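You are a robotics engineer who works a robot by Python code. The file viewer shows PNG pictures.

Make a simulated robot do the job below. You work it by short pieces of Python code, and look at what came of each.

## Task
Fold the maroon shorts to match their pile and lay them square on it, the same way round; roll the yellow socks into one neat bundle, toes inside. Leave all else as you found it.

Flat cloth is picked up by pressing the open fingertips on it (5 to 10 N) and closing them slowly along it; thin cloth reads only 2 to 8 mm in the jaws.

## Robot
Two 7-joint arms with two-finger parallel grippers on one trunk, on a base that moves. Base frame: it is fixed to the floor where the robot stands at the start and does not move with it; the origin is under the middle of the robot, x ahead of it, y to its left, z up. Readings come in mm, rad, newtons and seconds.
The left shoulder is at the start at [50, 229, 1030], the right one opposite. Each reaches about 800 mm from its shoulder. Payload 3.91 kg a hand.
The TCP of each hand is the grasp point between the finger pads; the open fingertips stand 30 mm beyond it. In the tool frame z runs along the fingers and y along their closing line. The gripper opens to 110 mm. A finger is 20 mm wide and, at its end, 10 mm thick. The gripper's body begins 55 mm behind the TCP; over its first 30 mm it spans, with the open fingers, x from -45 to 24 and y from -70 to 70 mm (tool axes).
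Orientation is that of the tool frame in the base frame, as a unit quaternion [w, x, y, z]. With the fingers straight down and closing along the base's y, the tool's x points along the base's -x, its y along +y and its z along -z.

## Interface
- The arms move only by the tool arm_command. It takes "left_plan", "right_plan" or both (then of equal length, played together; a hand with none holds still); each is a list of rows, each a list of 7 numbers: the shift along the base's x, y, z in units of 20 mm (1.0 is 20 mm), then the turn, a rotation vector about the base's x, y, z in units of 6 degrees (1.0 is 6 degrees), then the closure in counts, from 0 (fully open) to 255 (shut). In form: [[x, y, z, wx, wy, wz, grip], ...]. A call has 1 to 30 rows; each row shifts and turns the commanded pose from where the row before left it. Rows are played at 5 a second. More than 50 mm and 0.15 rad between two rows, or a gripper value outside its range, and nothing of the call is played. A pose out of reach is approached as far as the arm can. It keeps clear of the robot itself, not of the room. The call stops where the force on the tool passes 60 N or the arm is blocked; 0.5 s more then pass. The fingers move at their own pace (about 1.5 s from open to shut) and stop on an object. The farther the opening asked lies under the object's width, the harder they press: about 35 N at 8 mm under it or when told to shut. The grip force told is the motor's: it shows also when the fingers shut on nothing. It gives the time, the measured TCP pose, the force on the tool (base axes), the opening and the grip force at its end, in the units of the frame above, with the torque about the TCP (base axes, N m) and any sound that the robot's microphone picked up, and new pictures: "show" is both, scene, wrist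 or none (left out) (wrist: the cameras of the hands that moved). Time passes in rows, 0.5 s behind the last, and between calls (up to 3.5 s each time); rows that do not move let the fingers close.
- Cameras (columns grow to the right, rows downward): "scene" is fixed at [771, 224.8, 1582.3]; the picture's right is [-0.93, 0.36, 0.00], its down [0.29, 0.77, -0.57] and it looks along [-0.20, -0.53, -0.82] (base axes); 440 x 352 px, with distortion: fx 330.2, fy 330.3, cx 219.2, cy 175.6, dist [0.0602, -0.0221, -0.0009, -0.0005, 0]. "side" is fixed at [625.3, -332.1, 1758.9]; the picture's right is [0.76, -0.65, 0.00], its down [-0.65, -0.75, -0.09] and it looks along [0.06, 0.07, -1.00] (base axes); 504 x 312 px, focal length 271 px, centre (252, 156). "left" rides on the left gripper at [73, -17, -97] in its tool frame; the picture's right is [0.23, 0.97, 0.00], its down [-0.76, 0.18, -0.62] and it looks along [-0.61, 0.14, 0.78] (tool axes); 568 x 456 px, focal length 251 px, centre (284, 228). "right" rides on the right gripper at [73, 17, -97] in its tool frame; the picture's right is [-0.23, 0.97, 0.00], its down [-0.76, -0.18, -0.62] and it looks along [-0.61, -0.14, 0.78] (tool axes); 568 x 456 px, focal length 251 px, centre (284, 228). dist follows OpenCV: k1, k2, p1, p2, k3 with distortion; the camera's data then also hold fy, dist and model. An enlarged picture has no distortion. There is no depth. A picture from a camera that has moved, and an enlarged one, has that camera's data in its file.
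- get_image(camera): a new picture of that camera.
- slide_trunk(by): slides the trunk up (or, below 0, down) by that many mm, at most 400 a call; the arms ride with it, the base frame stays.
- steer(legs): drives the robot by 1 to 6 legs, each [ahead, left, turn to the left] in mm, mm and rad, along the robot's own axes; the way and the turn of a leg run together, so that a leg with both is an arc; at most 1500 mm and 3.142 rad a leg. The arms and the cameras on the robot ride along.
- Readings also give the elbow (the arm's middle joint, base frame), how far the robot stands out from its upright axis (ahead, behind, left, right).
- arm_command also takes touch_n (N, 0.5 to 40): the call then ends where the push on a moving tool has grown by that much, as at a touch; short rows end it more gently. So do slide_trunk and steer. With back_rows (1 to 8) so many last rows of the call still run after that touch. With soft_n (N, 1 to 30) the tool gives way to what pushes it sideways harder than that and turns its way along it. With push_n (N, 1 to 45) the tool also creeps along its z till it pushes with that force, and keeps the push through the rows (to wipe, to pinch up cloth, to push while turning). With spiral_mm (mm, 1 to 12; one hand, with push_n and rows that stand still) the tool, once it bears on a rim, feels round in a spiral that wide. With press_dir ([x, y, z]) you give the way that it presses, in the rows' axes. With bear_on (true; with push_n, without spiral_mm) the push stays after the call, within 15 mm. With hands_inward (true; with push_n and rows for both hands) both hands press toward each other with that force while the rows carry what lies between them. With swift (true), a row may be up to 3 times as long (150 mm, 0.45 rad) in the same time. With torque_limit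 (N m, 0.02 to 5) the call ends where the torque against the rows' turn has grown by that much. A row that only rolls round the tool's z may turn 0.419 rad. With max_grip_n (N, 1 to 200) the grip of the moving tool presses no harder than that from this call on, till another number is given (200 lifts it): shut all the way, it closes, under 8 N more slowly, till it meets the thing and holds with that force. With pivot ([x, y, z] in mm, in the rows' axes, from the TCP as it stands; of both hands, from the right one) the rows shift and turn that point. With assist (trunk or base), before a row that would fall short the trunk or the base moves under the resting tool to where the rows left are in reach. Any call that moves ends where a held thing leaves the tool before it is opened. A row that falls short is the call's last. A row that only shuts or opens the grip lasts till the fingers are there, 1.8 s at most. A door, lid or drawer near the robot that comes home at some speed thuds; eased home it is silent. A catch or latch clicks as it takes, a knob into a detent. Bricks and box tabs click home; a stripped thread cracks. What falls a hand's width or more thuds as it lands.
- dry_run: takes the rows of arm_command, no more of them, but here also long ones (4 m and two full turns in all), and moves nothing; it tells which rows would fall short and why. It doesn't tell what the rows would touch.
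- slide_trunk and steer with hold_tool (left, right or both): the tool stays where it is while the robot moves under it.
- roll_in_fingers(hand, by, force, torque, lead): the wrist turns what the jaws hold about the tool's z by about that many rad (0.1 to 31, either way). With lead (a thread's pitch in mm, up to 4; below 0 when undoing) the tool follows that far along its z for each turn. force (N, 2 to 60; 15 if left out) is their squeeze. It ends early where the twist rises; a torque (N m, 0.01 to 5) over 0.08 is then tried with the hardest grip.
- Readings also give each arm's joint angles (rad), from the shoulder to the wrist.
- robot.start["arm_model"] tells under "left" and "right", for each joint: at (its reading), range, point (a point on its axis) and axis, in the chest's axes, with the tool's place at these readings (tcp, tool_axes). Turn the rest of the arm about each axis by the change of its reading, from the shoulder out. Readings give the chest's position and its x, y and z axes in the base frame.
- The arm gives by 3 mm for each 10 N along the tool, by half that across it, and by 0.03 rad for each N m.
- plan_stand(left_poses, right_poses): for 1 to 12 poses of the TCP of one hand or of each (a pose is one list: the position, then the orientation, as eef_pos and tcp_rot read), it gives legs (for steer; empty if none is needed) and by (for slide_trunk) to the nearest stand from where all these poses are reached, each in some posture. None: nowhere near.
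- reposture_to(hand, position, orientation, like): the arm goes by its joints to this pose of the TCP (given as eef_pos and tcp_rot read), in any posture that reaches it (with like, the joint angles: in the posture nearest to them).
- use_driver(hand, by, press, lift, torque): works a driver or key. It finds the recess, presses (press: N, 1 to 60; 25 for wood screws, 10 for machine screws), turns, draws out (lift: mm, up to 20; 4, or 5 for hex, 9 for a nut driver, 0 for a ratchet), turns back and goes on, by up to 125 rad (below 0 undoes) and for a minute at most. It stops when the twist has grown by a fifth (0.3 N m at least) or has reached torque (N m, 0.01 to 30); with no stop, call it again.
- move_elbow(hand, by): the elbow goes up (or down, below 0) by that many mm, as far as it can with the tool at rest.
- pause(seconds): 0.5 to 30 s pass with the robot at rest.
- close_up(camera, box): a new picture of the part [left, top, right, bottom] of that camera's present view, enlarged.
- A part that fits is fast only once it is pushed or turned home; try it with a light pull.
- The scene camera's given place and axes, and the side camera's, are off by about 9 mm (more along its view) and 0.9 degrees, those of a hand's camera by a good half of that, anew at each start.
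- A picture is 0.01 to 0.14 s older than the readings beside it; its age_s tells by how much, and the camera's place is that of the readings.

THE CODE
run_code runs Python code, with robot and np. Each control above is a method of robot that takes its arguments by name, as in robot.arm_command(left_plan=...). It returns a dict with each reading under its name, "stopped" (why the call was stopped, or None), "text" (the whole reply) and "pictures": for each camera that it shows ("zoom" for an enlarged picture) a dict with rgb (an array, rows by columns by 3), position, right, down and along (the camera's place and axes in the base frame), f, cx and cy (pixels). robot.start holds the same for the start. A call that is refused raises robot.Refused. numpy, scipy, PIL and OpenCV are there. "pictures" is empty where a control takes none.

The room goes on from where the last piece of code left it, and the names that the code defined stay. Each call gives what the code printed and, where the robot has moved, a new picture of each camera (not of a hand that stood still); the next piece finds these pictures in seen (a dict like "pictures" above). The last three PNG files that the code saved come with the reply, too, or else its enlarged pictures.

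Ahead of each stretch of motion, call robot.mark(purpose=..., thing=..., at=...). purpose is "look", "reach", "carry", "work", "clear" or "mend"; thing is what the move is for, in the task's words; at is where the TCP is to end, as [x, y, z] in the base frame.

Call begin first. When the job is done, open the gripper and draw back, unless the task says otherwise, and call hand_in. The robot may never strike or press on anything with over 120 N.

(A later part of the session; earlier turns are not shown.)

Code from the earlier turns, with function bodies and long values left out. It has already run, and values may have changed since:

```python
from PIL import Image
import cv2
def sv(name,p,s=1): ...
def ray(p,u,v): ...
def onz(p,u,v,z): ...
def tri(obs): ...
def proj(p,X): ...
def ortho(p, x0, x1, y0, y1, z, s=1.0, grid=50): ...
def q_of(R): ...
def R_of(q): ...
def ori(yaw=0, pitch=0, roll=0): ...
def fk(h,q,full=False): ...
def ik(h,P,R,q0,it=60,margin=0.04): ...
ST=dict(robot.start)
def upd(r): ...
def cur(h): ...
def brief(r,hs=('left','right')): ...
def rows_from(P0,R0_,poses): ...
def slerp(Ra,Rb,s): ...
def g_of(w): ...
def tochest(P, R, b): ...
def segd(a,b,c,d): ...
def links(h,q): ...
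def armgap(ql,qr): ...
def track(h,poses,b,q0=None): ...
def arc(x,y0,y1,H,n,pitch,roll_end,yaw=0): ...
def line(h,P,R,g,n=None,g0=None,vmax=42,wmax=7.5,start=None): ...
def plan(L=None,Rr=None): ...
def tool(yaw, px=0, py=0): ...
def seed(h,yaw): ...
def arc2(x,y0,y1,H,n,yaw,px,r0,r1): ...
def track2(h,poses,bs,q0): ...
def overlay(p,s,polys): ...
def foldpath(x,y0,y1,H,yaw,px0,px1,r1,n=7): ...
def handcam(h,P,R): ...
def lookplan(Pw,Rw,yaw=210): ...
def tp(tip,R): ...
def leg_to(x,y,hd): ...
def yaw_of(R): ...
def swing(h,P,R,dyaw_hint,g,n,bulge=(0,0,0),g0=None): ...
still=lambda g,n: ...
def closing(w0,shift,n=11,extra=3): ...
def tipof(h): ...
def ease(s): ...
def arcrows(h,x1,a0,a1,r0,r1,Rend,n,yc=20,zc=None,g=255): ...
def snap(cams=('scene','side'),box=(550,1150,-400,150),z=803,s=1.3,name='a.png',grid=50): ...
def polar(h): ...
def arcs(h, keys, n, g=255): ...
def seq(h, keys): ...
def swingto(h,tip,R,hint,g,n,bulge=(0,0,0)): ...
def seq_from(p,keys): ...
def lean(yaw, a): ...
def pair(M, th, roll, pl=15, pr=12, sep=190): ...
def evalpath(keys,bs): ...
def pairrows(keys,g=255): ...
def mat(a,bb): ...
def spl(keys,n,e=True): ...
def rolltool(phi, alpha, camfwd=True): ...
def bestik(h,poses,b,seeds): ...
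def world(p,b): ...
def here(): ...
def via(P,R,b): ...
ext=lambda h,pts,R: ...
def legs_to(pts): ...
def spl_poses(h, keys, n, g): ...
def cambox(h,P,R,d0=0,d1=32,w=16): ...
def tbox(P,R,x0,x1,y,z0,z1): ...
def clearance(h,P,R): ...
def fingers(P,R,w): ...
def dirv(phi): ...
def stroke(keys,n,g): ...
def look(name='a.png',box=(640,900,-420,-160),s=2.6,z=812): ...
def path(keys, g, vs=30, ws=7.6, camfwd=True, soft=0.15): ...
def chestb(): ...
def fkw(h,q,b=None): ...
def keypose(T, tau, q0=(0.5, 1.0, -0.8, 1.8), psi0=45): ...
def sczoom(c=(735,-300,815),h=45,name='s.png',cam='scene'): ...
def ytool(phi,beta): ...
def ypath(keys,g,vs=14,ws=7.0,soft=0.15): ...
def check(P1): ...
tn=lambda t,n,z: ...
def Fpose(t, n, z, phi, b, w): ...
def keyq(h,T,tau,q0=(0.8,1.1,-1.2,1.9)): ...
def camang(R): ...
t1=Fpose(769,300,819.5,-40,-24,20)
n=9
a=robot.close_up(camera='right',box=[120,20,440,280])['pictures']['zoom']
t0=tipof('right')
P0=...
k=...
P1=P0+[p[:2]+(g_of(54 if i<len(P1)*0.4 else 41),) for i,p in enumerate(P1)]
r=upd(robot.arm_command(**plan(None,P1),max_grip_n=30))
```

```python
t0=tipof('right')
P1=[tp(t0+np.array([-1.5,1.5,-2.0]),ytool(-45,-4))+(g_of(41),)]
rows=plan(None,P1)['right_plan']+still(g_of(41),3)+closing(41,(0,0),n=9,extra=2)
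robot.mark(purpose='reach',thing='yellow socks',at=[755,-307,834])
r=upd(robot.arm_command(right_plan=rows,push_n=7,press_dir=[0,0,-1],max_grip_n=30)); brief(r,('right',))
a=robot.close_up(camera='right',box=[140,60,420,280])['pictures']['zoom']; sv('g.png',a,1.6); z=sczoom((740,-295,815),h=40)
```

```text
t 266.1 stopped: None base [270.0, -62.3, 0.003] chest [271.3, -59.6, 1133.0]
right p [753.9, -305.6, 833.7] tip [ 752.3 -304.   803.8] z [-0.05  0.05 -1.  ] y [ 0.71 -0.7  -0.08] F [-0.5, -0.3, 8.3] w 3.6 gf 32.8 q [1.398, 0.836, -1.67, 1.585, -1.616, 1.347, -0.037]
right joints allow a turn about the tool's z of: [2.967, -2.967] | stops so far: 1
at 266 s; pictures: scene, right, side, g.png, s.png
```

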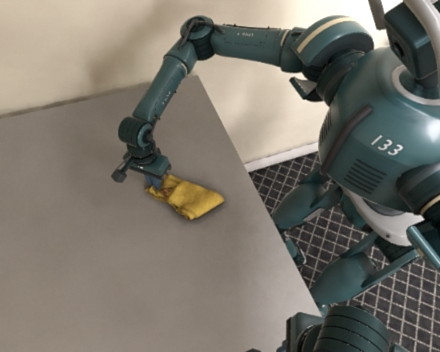

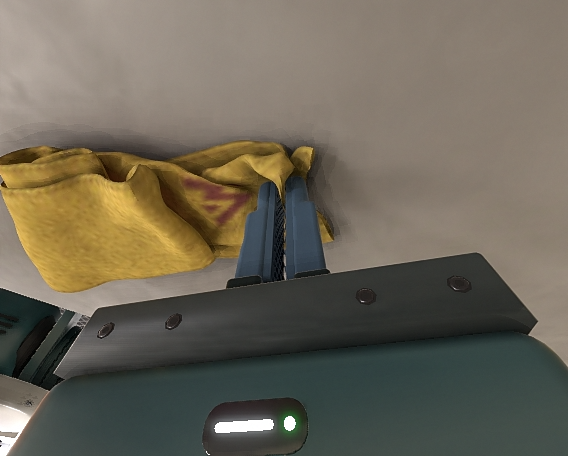

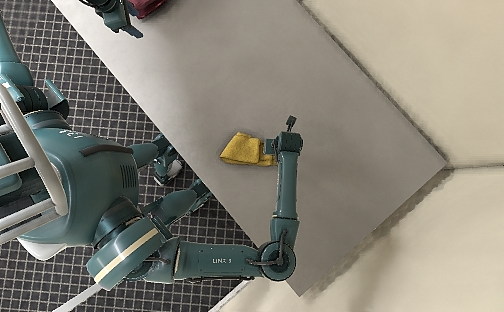

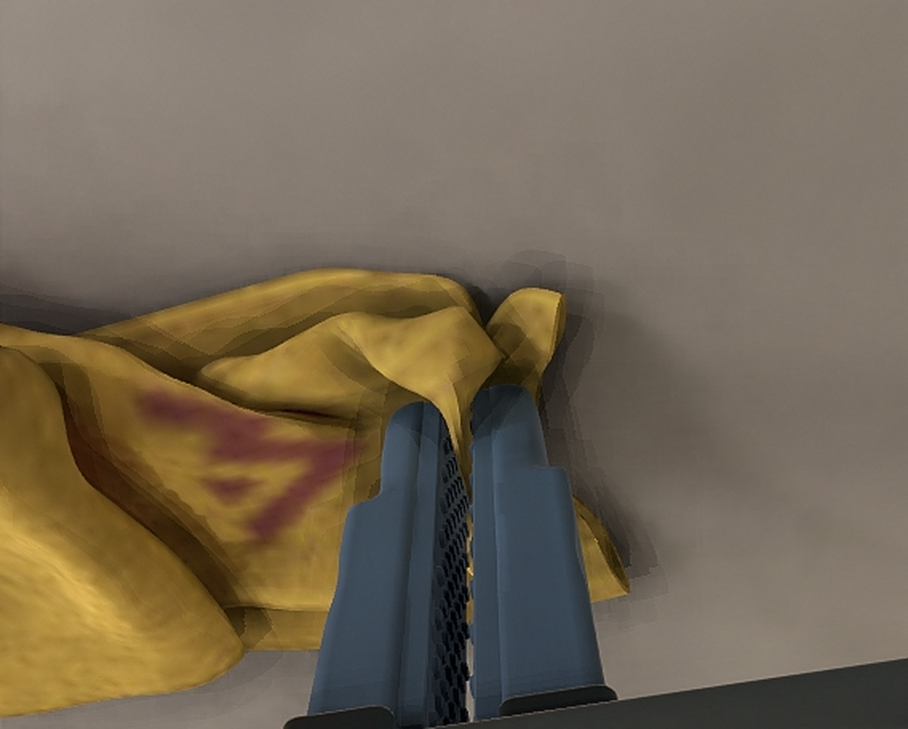

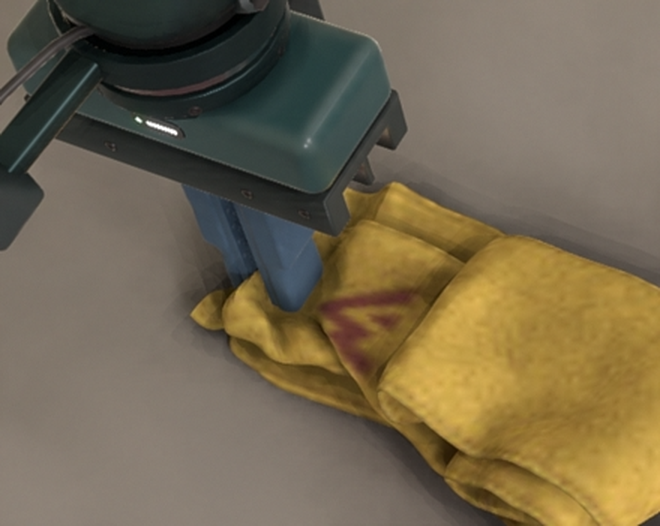

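```python
t0=tipof('right')
k=[[*t0,-45,-4],[t0[0]-2,t0[1]+2,830,-45,-4],[t0[0]-8,t0[1]+8,858,-45,-4]]
P1=ypath(k,255,vs=14,soft=0.5)
robot.mark(purpose='carry',thing='yellow socks',at=[float(v) for v in P1[-1][0]])
r=upd(robot.arm_command(**plan(None,P1))); brief(r,('right',))
a=robot.close_up(camera='right',box=[100,40,420,280])['pictures']['zoom']; sv('g.png',a,1.6); z=sczoom((730,-285,825),h=45)
```

```text
t 267.5 stopped: None base [270.0, -62.3, 0.003] chest [271.9, -59.9, 1133.0]
right p [744.8, -299.0, 884.2] tip [ 743.4 -297.7  854.3] z [-0.05  0.04 -1.  ] y [ 0.7  -0.71 -0.06] F [-0.1, -0.2, -0.2] w 3.8 gf 32.7 q [1.48, 0.866, -1.632, 1.682, -1.581, 1.449, 0.037]
right joints allow a turn about the tool's z of: [2.967, -2.967] | stops so far: 1
at 267 s; pictures: scene, right, side, g.png, s.png
```

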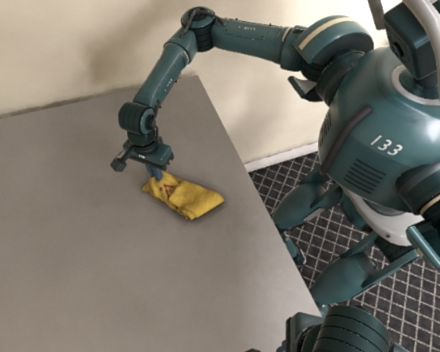

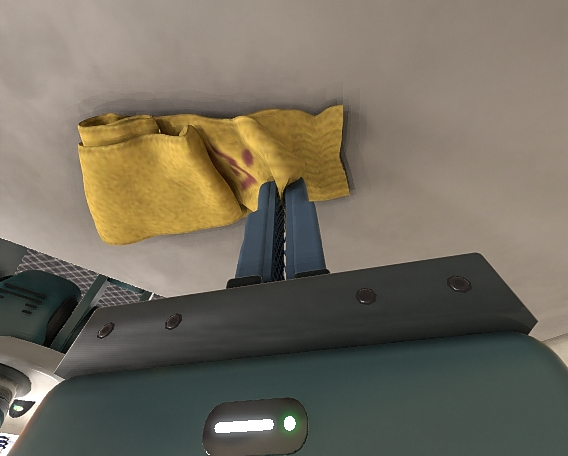

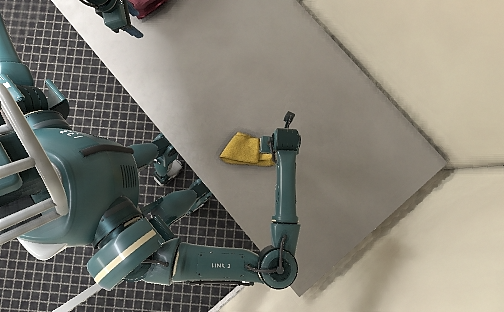

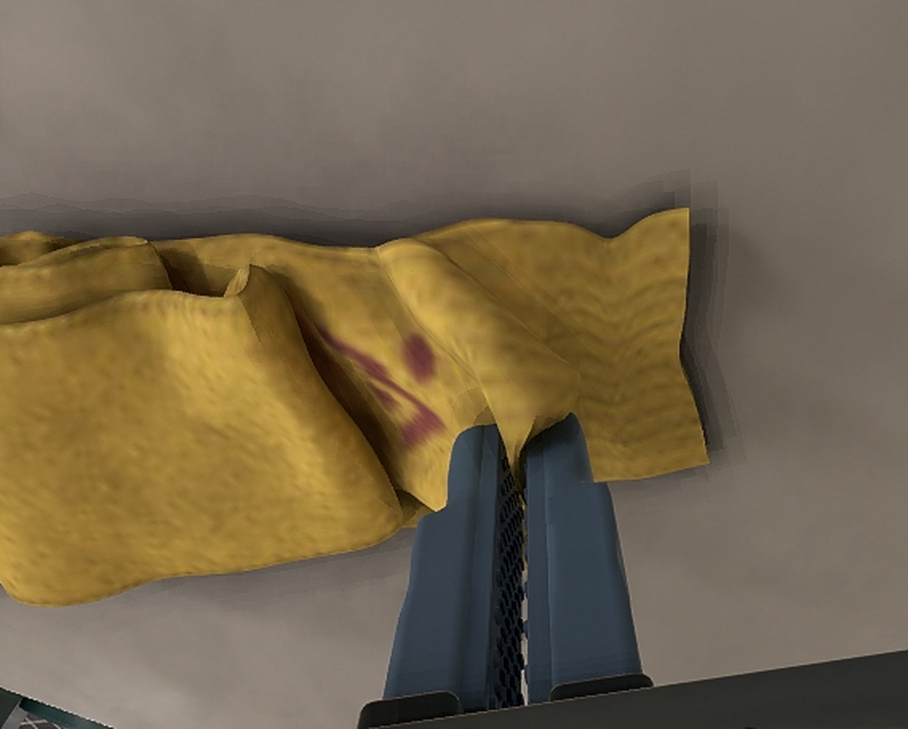

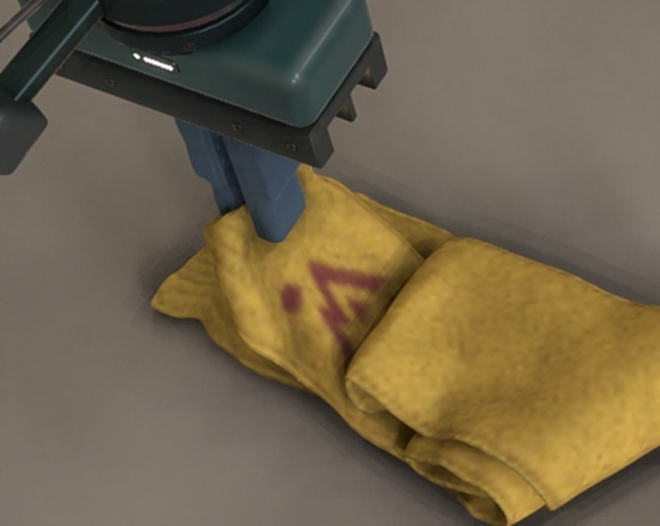

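```python
hz=robot.close_up(camera='right',box=[120,60,400,260])['pictures']['zoom']
def tnmap(p,z,t0=600,t1=830,n0=230,n1=390,s=4):
    ts=np.arange(t0,t1,1/s); ns=np.arange(n1,n0,-1/s); T,N=np.meshgrid(ts,ns)
    P=np.stack([0.7071*(T+N),0.7071*(N-T),np.full_like(T,z)],-1); uv=proj(p,P).astype(np.float32)
    im=cv2.remap(np.ascontiguousarray(p['rgb']),uv[...,0],uv[...,1],cv2.INTER_CUBIC).copy()
    for t in range(t0,t1,20): cv2.line(im,(int((t-t0)*s),0),(int((t-t0)*s),im.shape[0]),(0,160,160),1); cv2.putText(im,str(t),(int((t-t0)*s)+2,12),0,0.4,(255,255,0),1)
    for n in range(n0+10,n1,20): cv2.line(im,(0,int((n1-n)*s)),(im.shape[1],int((n1-n)*s)),(0,160,160),1); cv2.putText(im,str(n),(2,int((n1-n)*s)-2),0,0.4,(255,255,0),1)
    return im
sv('a.png',np.vstack([tnmap(hz,803),tnmap(z,803)]))
t=tipof('right'); print('tip t,n',0.7071*(t[0]-t[1]),0.7071*(t[0]+t[1]))
```

```text
tip t,n 736.1667506973282 315.17601672399053
at 267 s; pictures: a.png
```

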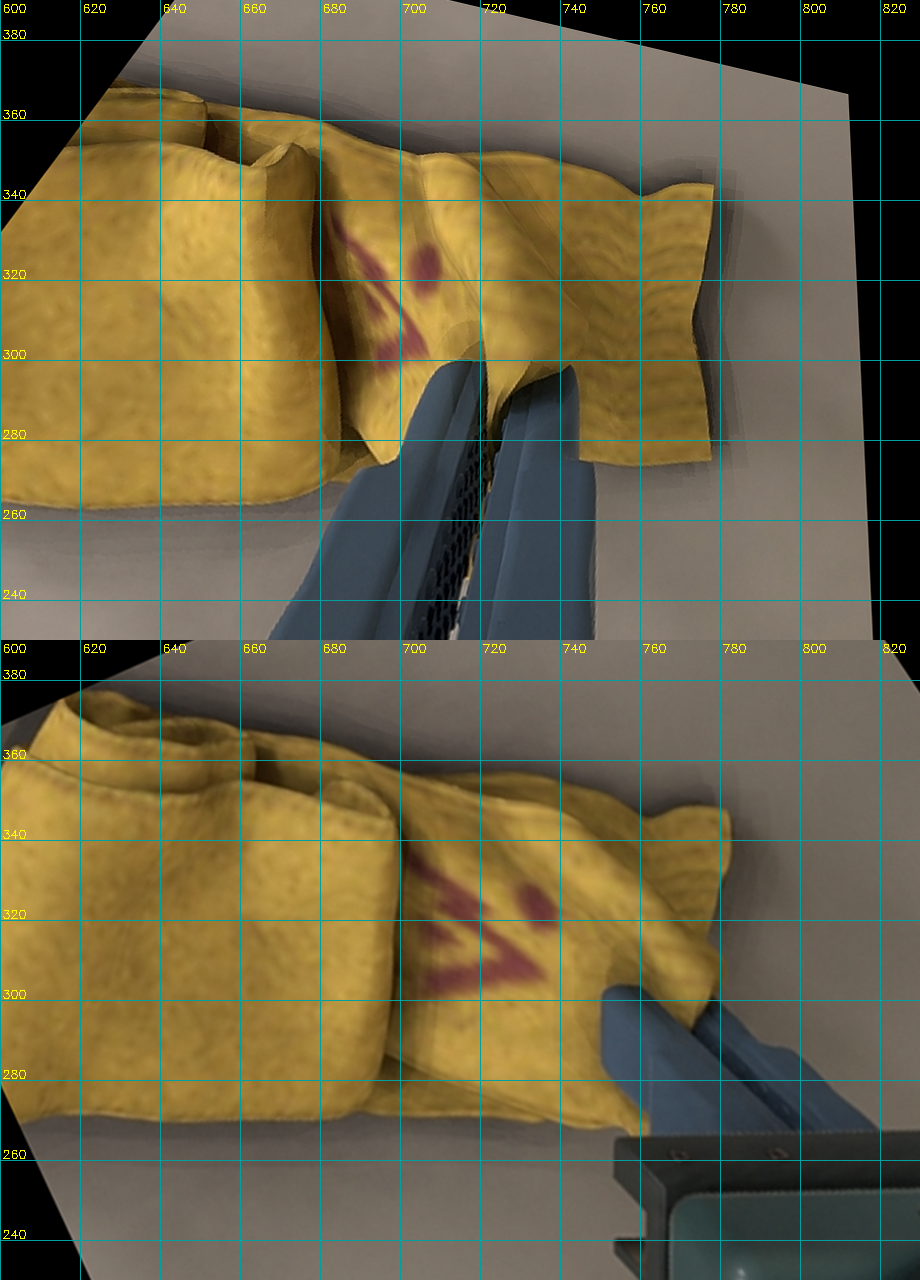

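```python
t0=tipof('right'); R=ytool(-45,-3)
a=np.array(tn(743,314,815)); b=np.array(tn(748,313,808.5))
P1=[tp(t0+(a-t0)*u,R)+(255,) for u in (0.3,0.7,1.0)]+[tp(a,R)+(g_of(20),),tp(a+[1,-1,0],R)+(g_of(42),),tp(a+[2.5,-2.5,0],R)+(g_of(62),),tp(a+[3,-4,0],R)+(g_of(73),),tp((a+b)/2+[1.5,-2,0],R)+(g_of(73),),tp(b,R)+(g_of(73),)]
robot.mark(purpose='mend',thing='yellow socks',at=[float(v) for v in P1[-1][0]])
r=upd(robot.arm_command(**plan(None,P1))); brief(r,('right',))
a=robot.close_up(camera='right',box=[120,60,440,280])['pictures']['zoom']; sv('g.png',a,1.6); z=sczoom((740,-295,815),h=40)
```

```text
t 269.8 stopped: None base [270.0, -62.3, 0.003] chest [271.9, -59.9, 1133.0]
right p [753.2, -308.5, 840.4] tip [ 752.  -307.4  810.4] z [-0.04  0.04 -1.  ] y [ 0.71 -0.7  -0.06] F [-0.1, -0.2, -0.7] w 72.6 gf 0.0 q [1.4, 0.85, -1.656, 1.611, -1.637, 1.365, -0.019]
right joints allow a turn about the tool's z of: [2.967, -2.967] | stops so far: 1
at 270 s; pictures: scene, right, side, g.png, s.png
```

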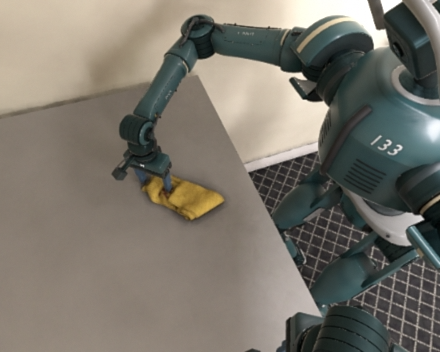

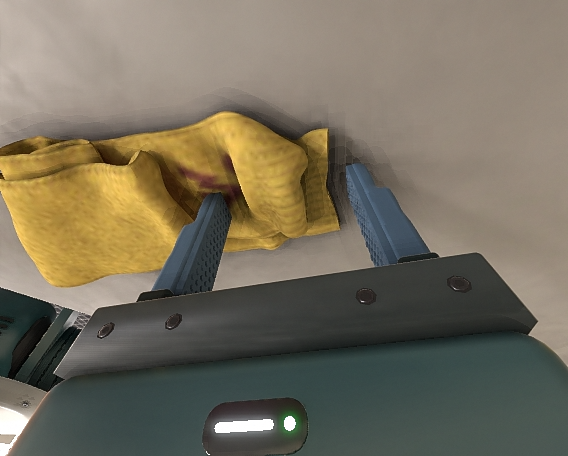

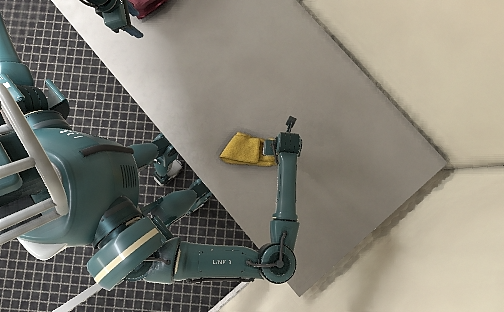

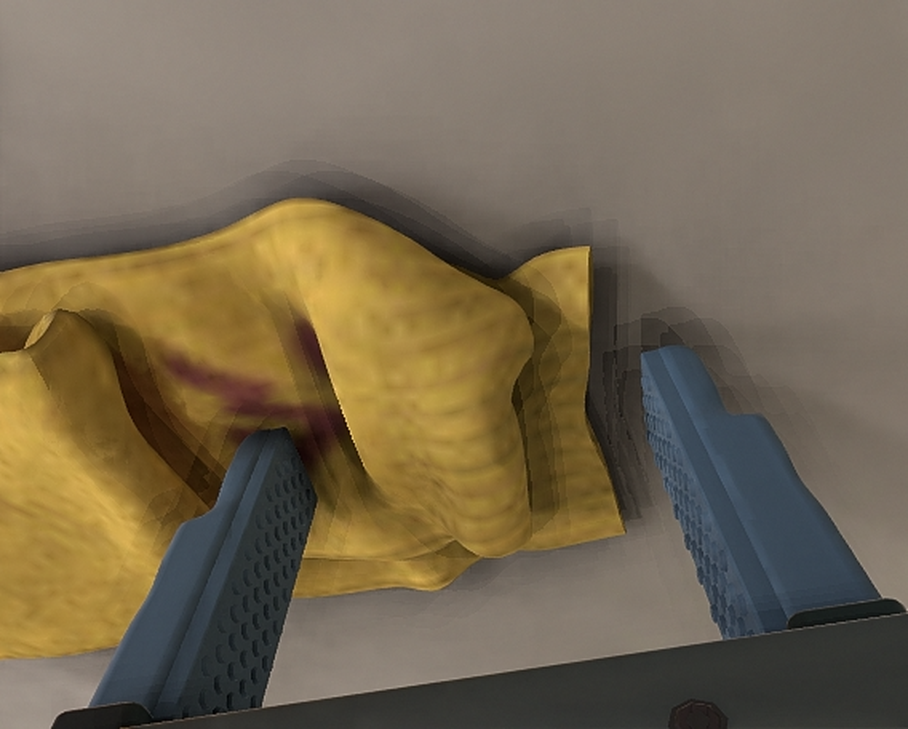

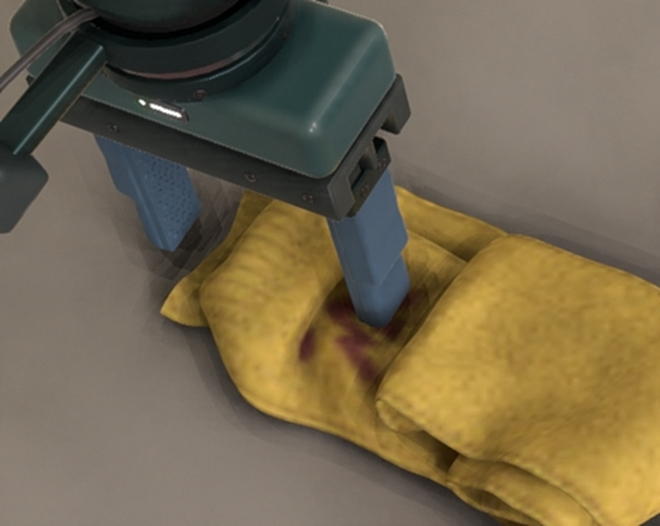

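```python
t0=tipof('right'); d=np.array([0.7071,-0.7071,0])
P1=[tp(t0+[0,0,-2]-d*2,ytool(-45,-5))+(g_of(73),),tp(t0+[0,0,-4]-d*4,ytool(-45,-6))+(g_of(73),)]
P1+=[P1[-1]]*2; n=12
for i in range(1,n+1):
    u=i/n; P1.append(tp(t0+[0,0,-4-1.5*u]-d*(4+16*u),ytool(-45,-6-7*u))+(g_of(73*(1-u)),))
P1+=[P1[-1][:2]+(255,)]*2
robot.mark(purpose='reach',thing='yellow socks',at=[float(v) for v in P1[-1][0]])
r=upd(robot.arm_command(**plan(None,P1),push_n=6,press_dir=[0,0,-1],max_grip_n=30)); brief(r,('right',))
a=robot.close_up(camera='right',box=[140,60,420,280])['pictures']['zoom']; sv('g.png',a,1.6); z=sczoom((740,-295,815),h=40)
```

```text
t 273.6 stopped: None base [270.0, -62.3, 0.003] chest [271.6, -59.7, 1133.0]
right p [743.0, -298.3, 832.3] tip [ 738.4 -293.4  803.1] z [-0.15  0.16 -0.97] y [ 0.69 -0.69 -0.23] F [0.2, -1.5, 7.0] w 6.2 gf 31.3 q [1.347, 0.84, -1.614, 1.536, -1.484, 1.374, -0.117]
right joints allow a turn about the tool's z of: [3.142, -2.793] | stops so far: 1
at 274 s; pictures: scene, right, side, g.png, s.png
```

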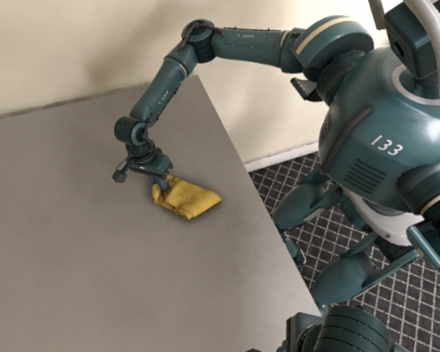

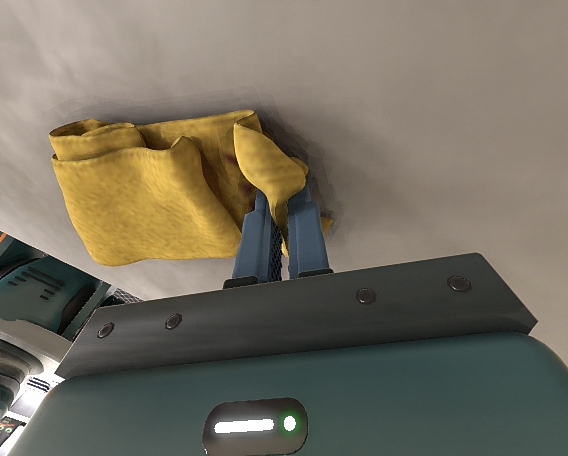

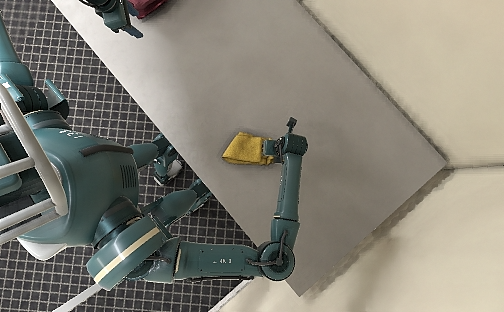

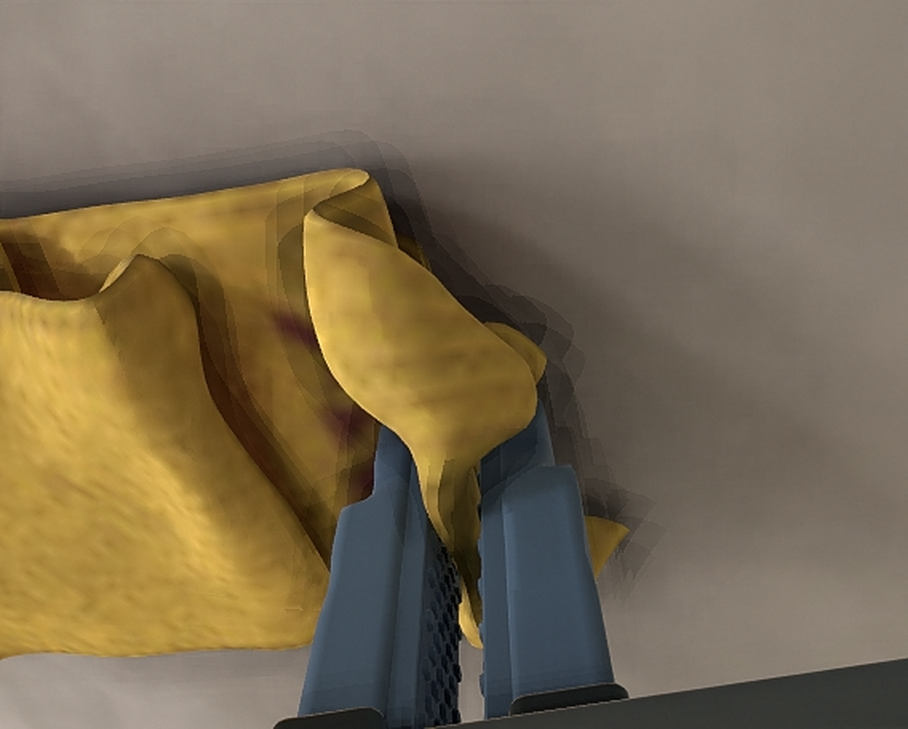

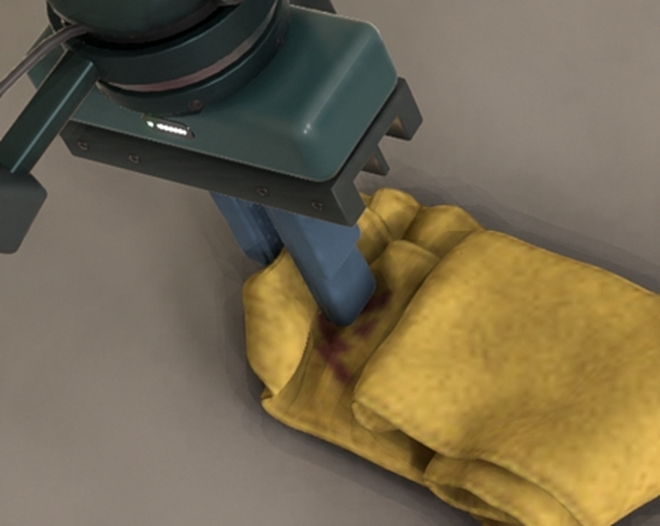

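```python
t0=tipof('right')
k=[[*t0,-45,-13],[t0[0]-1,t0[1]+1,835,-45,-11],[t0[0]-8,t0[1]+8,876,-45,-8]]
P1=ypath(k,255,vs=16,soft=0.5)
robot.mark(purpose='carry',thing='yellow socks',at=[float(v) for v in P1[-1][0]])
r=upd(robot.arm_command(**plan(None,P1))); brief(r,('right',))
a=robot.close_up(camera='right',box=[80,40,400,280])['pictures']['zoom']; sv('g.png',a,1.6); z=sczoom((715,-270,835),h=48)
```

```text
t 275.0 stopped: None base [270.0, -62.3, 0.003] chest [271.9, -59.9, 1132.9]
right p [733.8, -288.9, 903.7] tip [ 730.8 -285.9  874. ] z [-0.1   0.1  -0.99] y [ 0.7  -0.7  -0.14] F [-0.1, 0.7, 0.1] w 6.2 gf 31.2 q [1.477, 0.88, -1.574, 1.702, -1.499, 1.497, 0.033]
right joints allow a turn about the tool's z of: [2.967, -2.967] | stops so far: 1
at 275 s; pictures: scene, right, side, g.png, s.png
```

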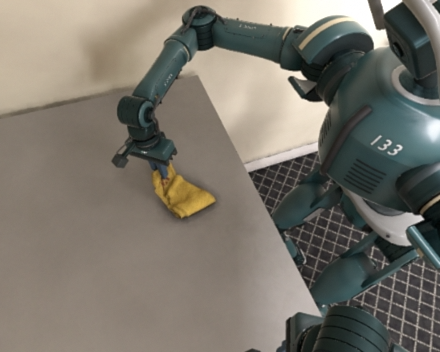

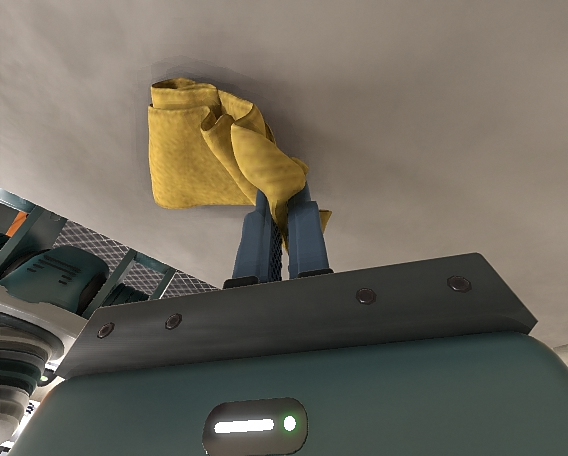

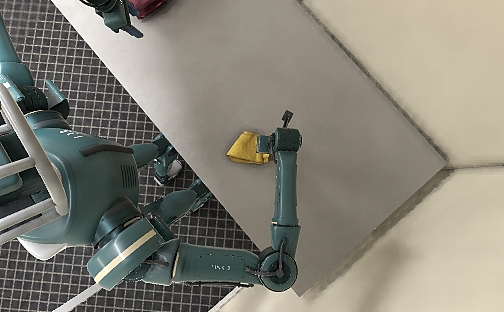

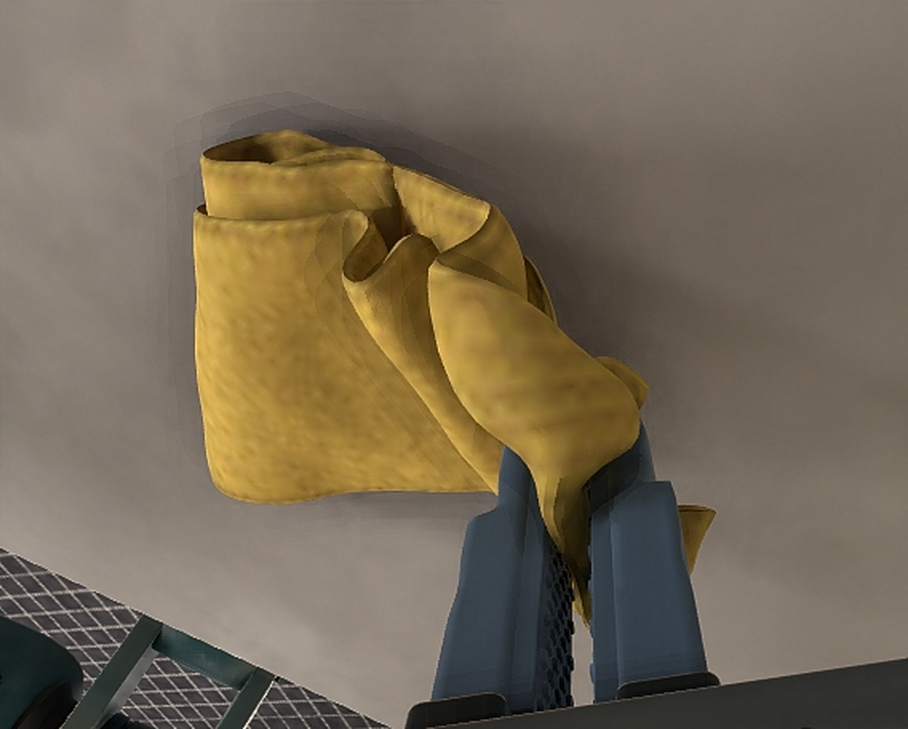

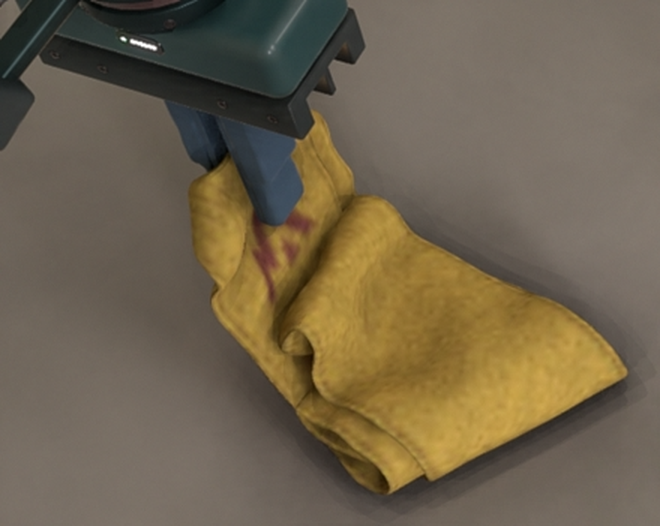

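```python
t0=tipof('right')
k=[[*t0,-45,-8],[722,-272,960,-45,4],[708,-246,1060,-42,18],[712,-205,1160,-25,32],[745,-125,1222,3,44],[775,-55,1240,26,50]]
P1=ypath(k,255,vs=24,ws=5.5,soft=0.5); print(len(P1)); check(P1)
qs,es=track2('right',[p[:2] for p in P1],[chestb()]*len(P1),np.array(ST['right_joint angles']))
ql=np.array(ST['left_joint angles'])
print([round(armgap(ql,q)) for q in qs]); print(np.round(qs[::4],2)); print([fkw('right',q)[2].round() for q in qs[::5]])
```

```text
23
clear [164, 182, 202, 223, 241, 260, 279, 300, 321, 344, 367, 387, 401, 412, 421, 429, 433, 436, 439, 440, 441, 441, 441]
every row is in reach
[ 2.01  0.44 -1.26  1.75 -1.78  1.44 -0.64] 0.01 elbow y -515
[348, 348, 348, 348, 347, 336, 324, 313, 304, 297, 294, 285, 271, 257, 246, 236, 228, 221, 216, 212, 208, 205, 202]
[[ 1.51  0.88 -1.57  1.74 -1.51  1.52  0.07]
 [ 1.67  0.85 -1.54  1.88 -1.55  1.67  0.25]
 [ 1.89  0.72 -1.48  1.96 -1.53  1.88  0.38]
 [ 2.08  0.57 -1.39  1.93 -1.59  1.94  0.12]
 [ 2.1   0.49 -1.33  1.86 -1.72  1.75 -0.25]
 [ 2.04  0.45 -1.28  1.79 -1.78  1.52 -0.53]]
[array([ 535., -515., 1119.]), array([ 545., -503., 1167.]), array([ 560., -454., 1245.]), array([ 562., -420., 1281.]), array([ 576., -406., 1269.])]
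at 275 s; pictures: scene, side
```

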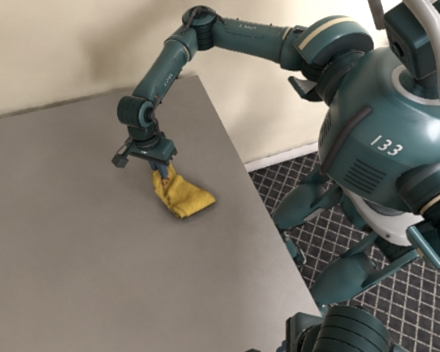

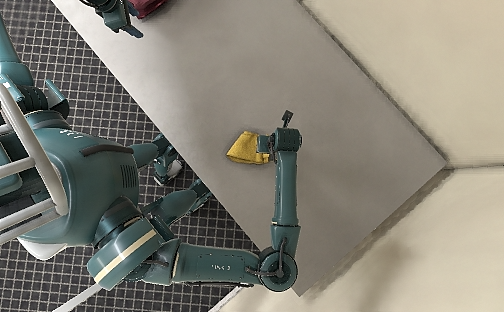

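```python
robot.mark(purpose='carry',thing='yellow socks',at=[float(v) for v in P1[-1][0]])
r=upd(robot.arm_command(**plan(None,P1[:12]))); brief(r,('right',))
z=sczoom((700,-240,960),h=75,name='s.png'); z2=sczoom((700,-240,960),h=60,name='d.png',cam='side')
```

```text
t 277.9 stopped: None base [269.9, -62.3, 0.003] chest [272.9, -61.2, 1135.1]
right p [697.0, -205.0, 1172.8] tip [ 710.2 -212.2 1146.9] z [ 0.44 -0.24 -0.86] y [ 0.76 -0.41  0.5 ] F [0.3, -0.6, -0.4] w 5.7 gf 29.8 q [2.26, 0.593, -1.663, 1.939, -1.449, 1.773, 0.194]
right joints allow a turn about the tool's z of: [2.793, -3.142] | stops so far: 1
at 278 s; pictures: scene, right, side, s.png, d.png
```

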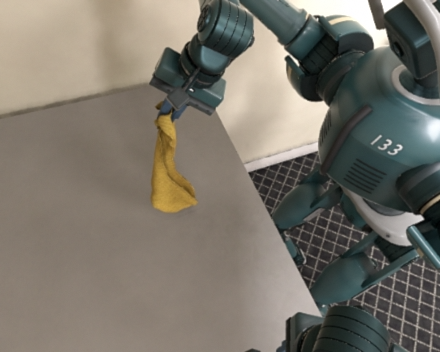

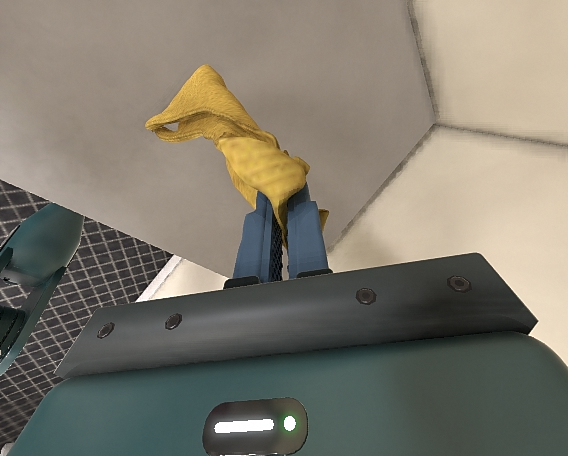

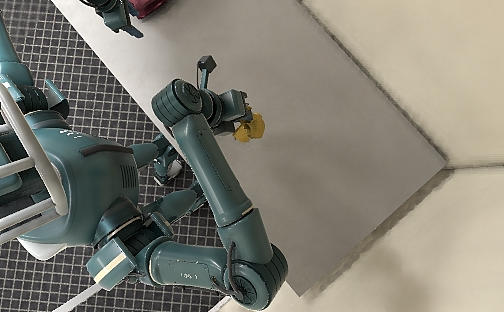

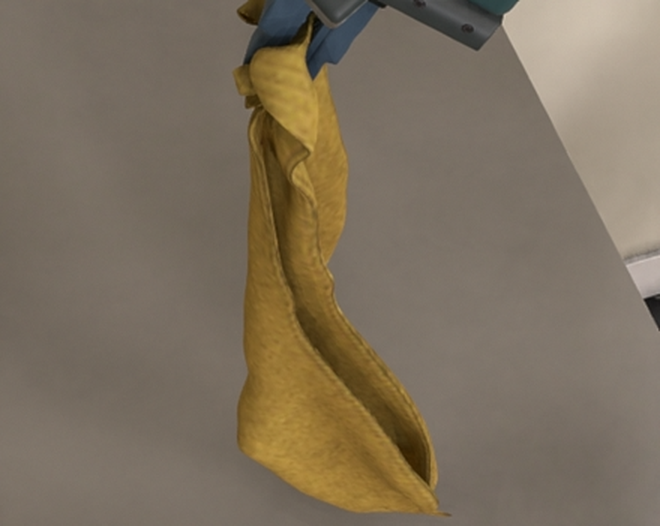

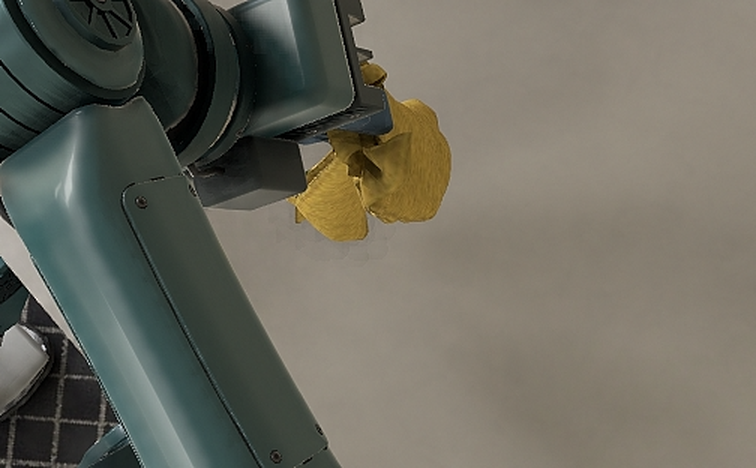

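```python
r=upd(robot.arm_command(**plan(None,P1[12:]))); brief(r,('right',))
def views(c,h=80,hs=60,lbox=None,rbox=None):
    out={}
    out['scene']=sczoom(c,h=h,name='s.png'); out['side']=sczoom(c,h=hs,name='d.png',cam='side')
    return out
V=views((760,-20,1070),h=110)
zr=robot.close_up(camera='right',box=[0,20,380,320])['pictures']['zoom']; sv('h.png',zr,1.5)
```

```text
t 284.2 stopped: None base [269.9, -62.3, 0.003] chest [272.7, -61.2, 1134.8]
right p [754.1, -64.9, 1260.5] tip [ 774.9  -54.8 1241.4] z [ 0.69  0.34 -0.64] y [0.57 0.28 0.77] F [-0.3, -0.5, 0.2] w 5.4 gf 28.8 q [2.173, 0.466, -1.461, 1.756, -1.667, 1.285, -0.611]
right joints allow a turn about the tool's z of: [3.665, -2.269] | stops so far: 1
at 285 s; pictures: scene, right, side, s.png, d.png, h.png
```

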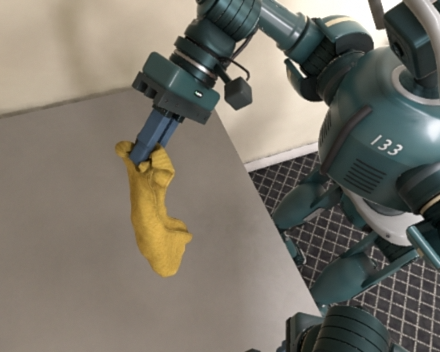

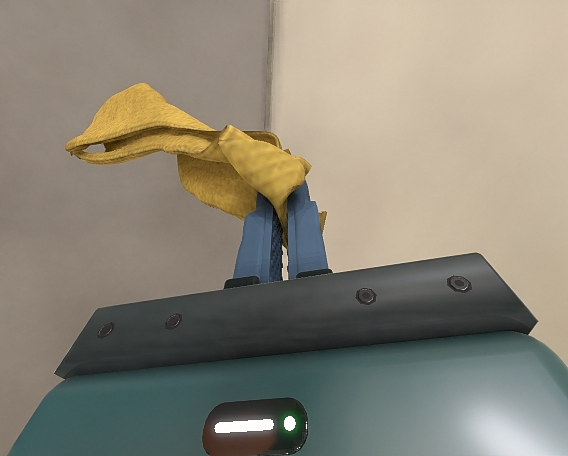

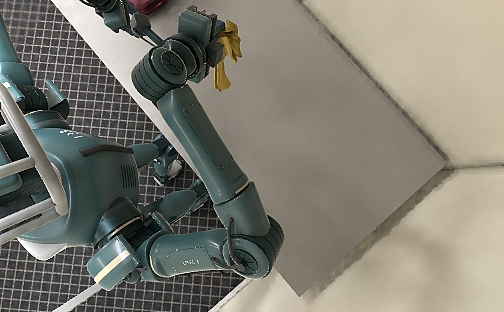

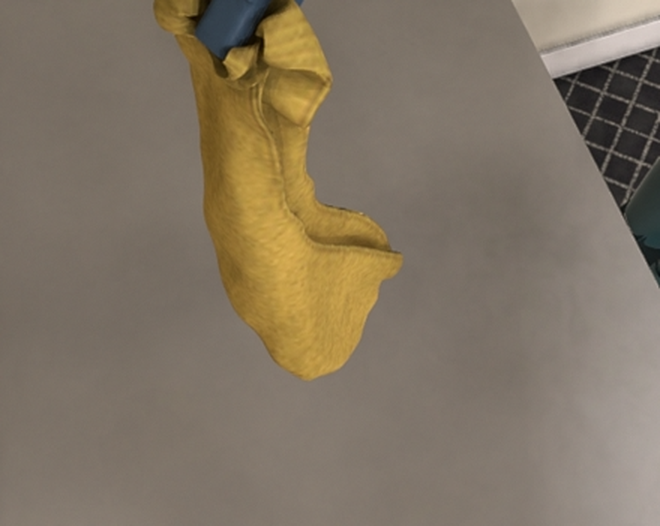

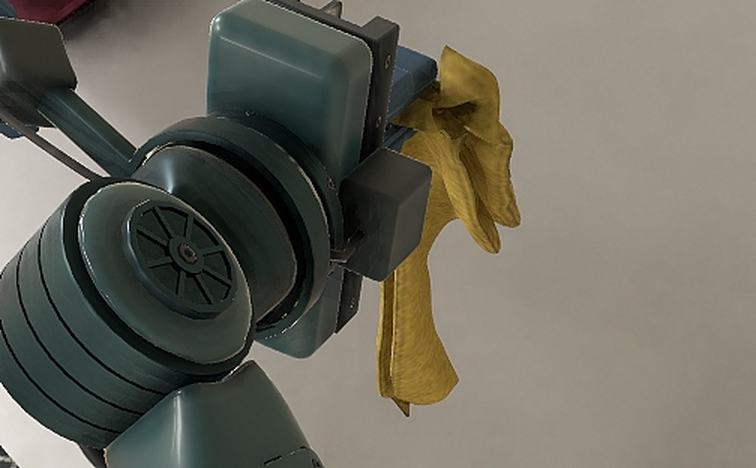

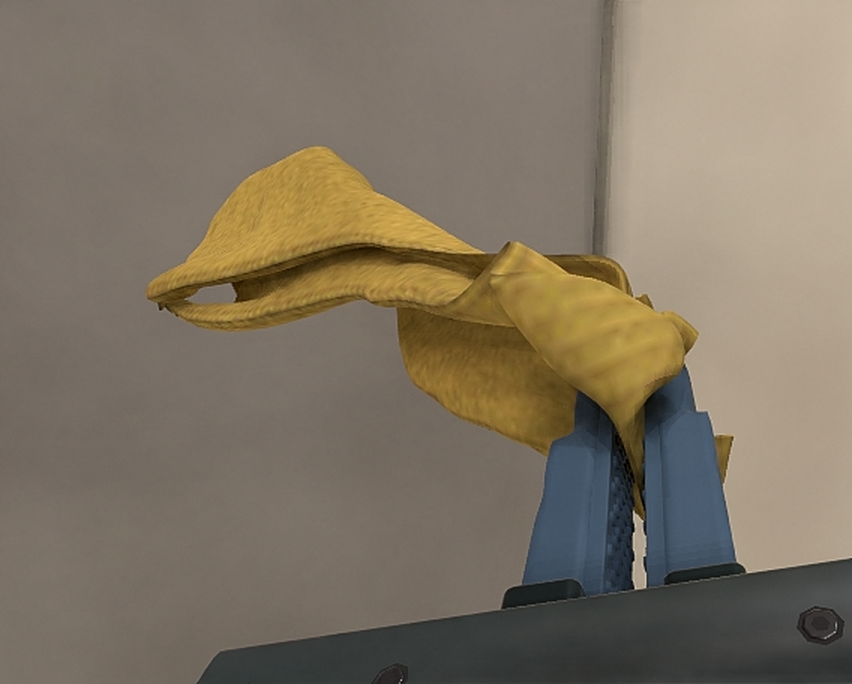

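```python
pl=robot.get_image(camera='left')['pictures']['left']; sv('l.png',pl,1.5)
p=robot.get_image(camera='scene')['pictures']['scene']
zs=robot.close_up(camera='scene',box=[95,135,215,285])['pictures']['zoom']; sv('s.png',zs,2.4)
zd=robot.close_up(camera='side',box=[190,10,270,100])['pictures']['zoom']; sv('d.png',zd,2.4)
print(zs['rgb'].shape,zd['rgb'].shape, r['pictures'].keys())
```

```text
(351, 440, 3) (312, 504, 3) dict_keys([])
at 288 s; pictures: l.png, s.png, d.png
```

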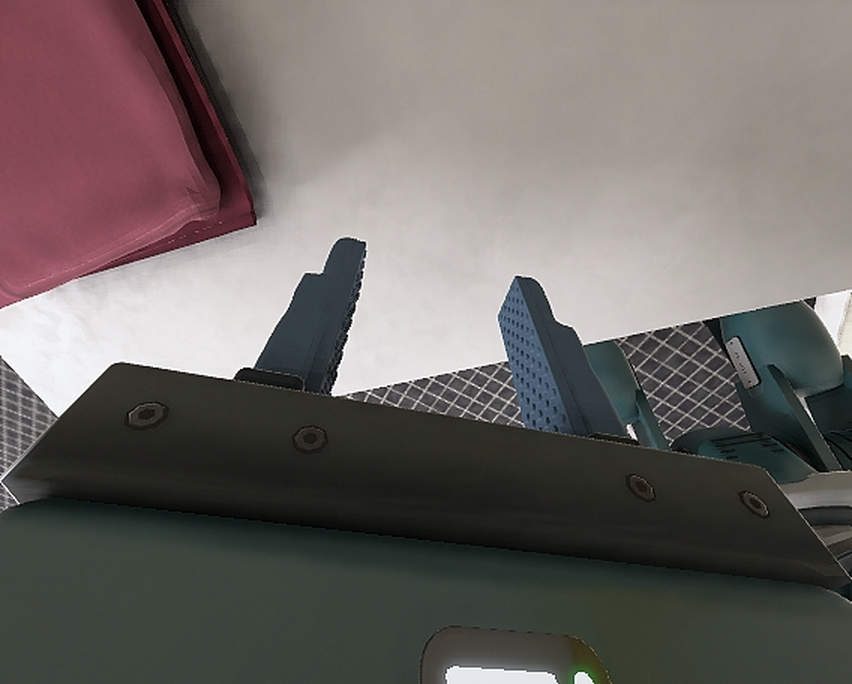

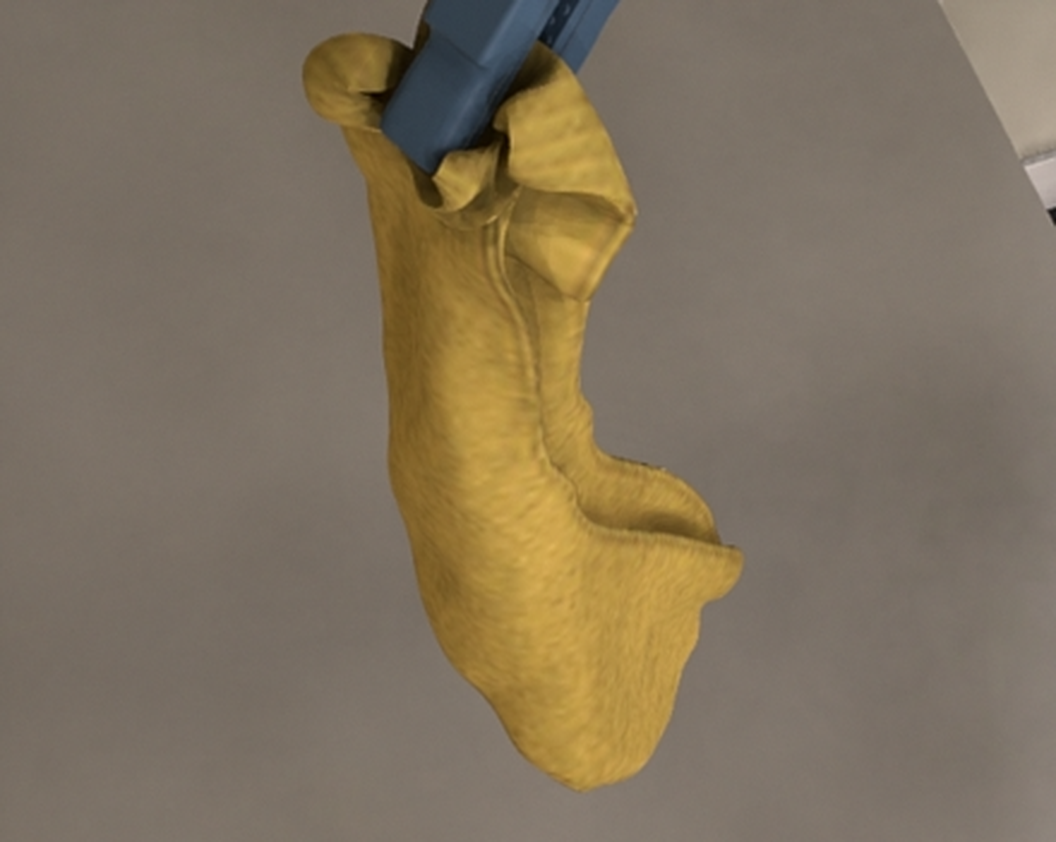

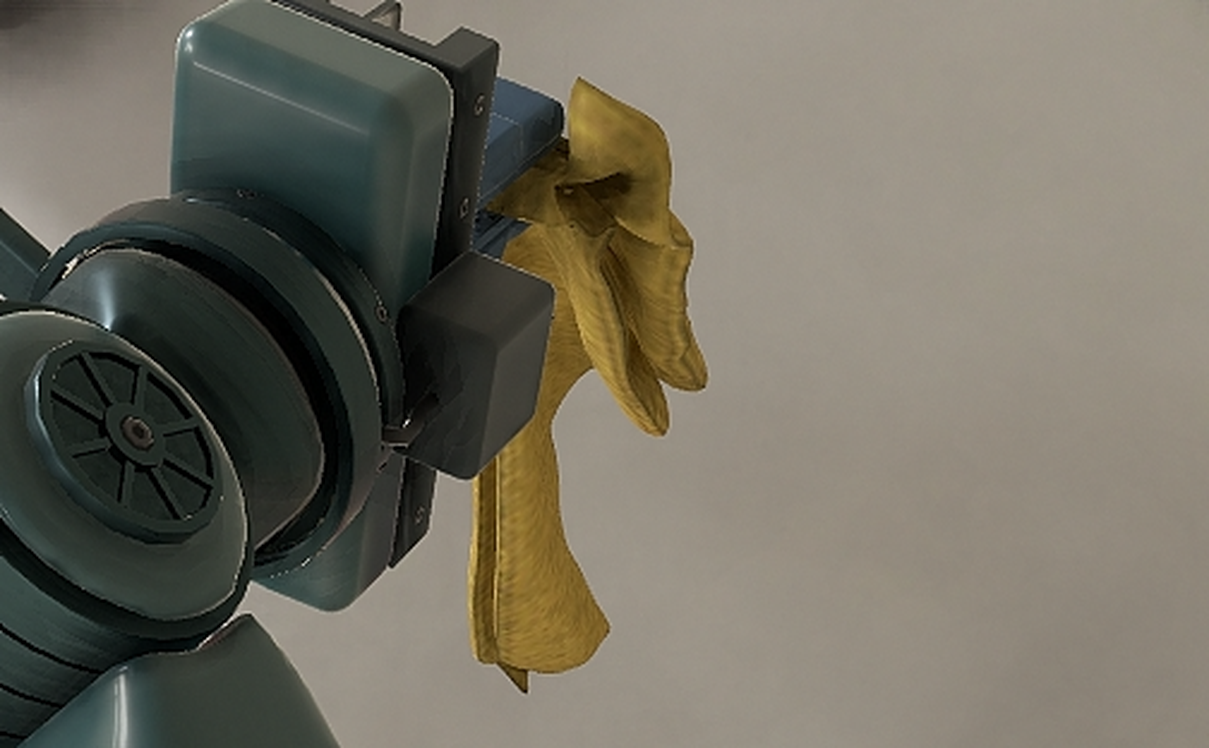

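```python
zr=robot.close_up(camera='right',box=[50,60,340,270])['pictures']['zoom']; sv('h.png',zr,2.0)
def epi(pa,uv,pb,zs_=np.arange(860,1250,20)):
    return np.array([onz(pa,uv[0],uv[1],z) for z in zs_])
def drawepi(pb,s,items):
    im=np.array(Image.fromarray(pb['rgb']).resize((int(pb['rgb'].shape[1]*s),int(pb['rgb'].shape[0]*s)),Image.LANCZOS))
    for pts,c in items:
        uv=(proj(pb,pts)*s).round().astype(np.int32); cv2.polylines(im,[uv],False,c,1)
        for p,q in zip(pts,uv):
            if int(round(p[2]))%40==0: cv2.circle(im,tuple(int(v) for v in q),2,c,-1); cv2.putText(im,str(int(round(p[2]))),(int(q[0])+3,int(q[1])-3),0,0.38,c,1)
    return im
items=[(epi(zs,np.array(uv)/2.4,None),c) for uv,c in [((742,555),(255,0,0)),((585,790),(0,255,0)),((585,520),(0,255,255)),((390,470),(255,0,255))]]
sv('h.png',drawepi(zr,2.0,items)); sv('d.png',drawepi(zd,2.4,items))
```

```text
at 288 s; pictures: h.png, d.png
```

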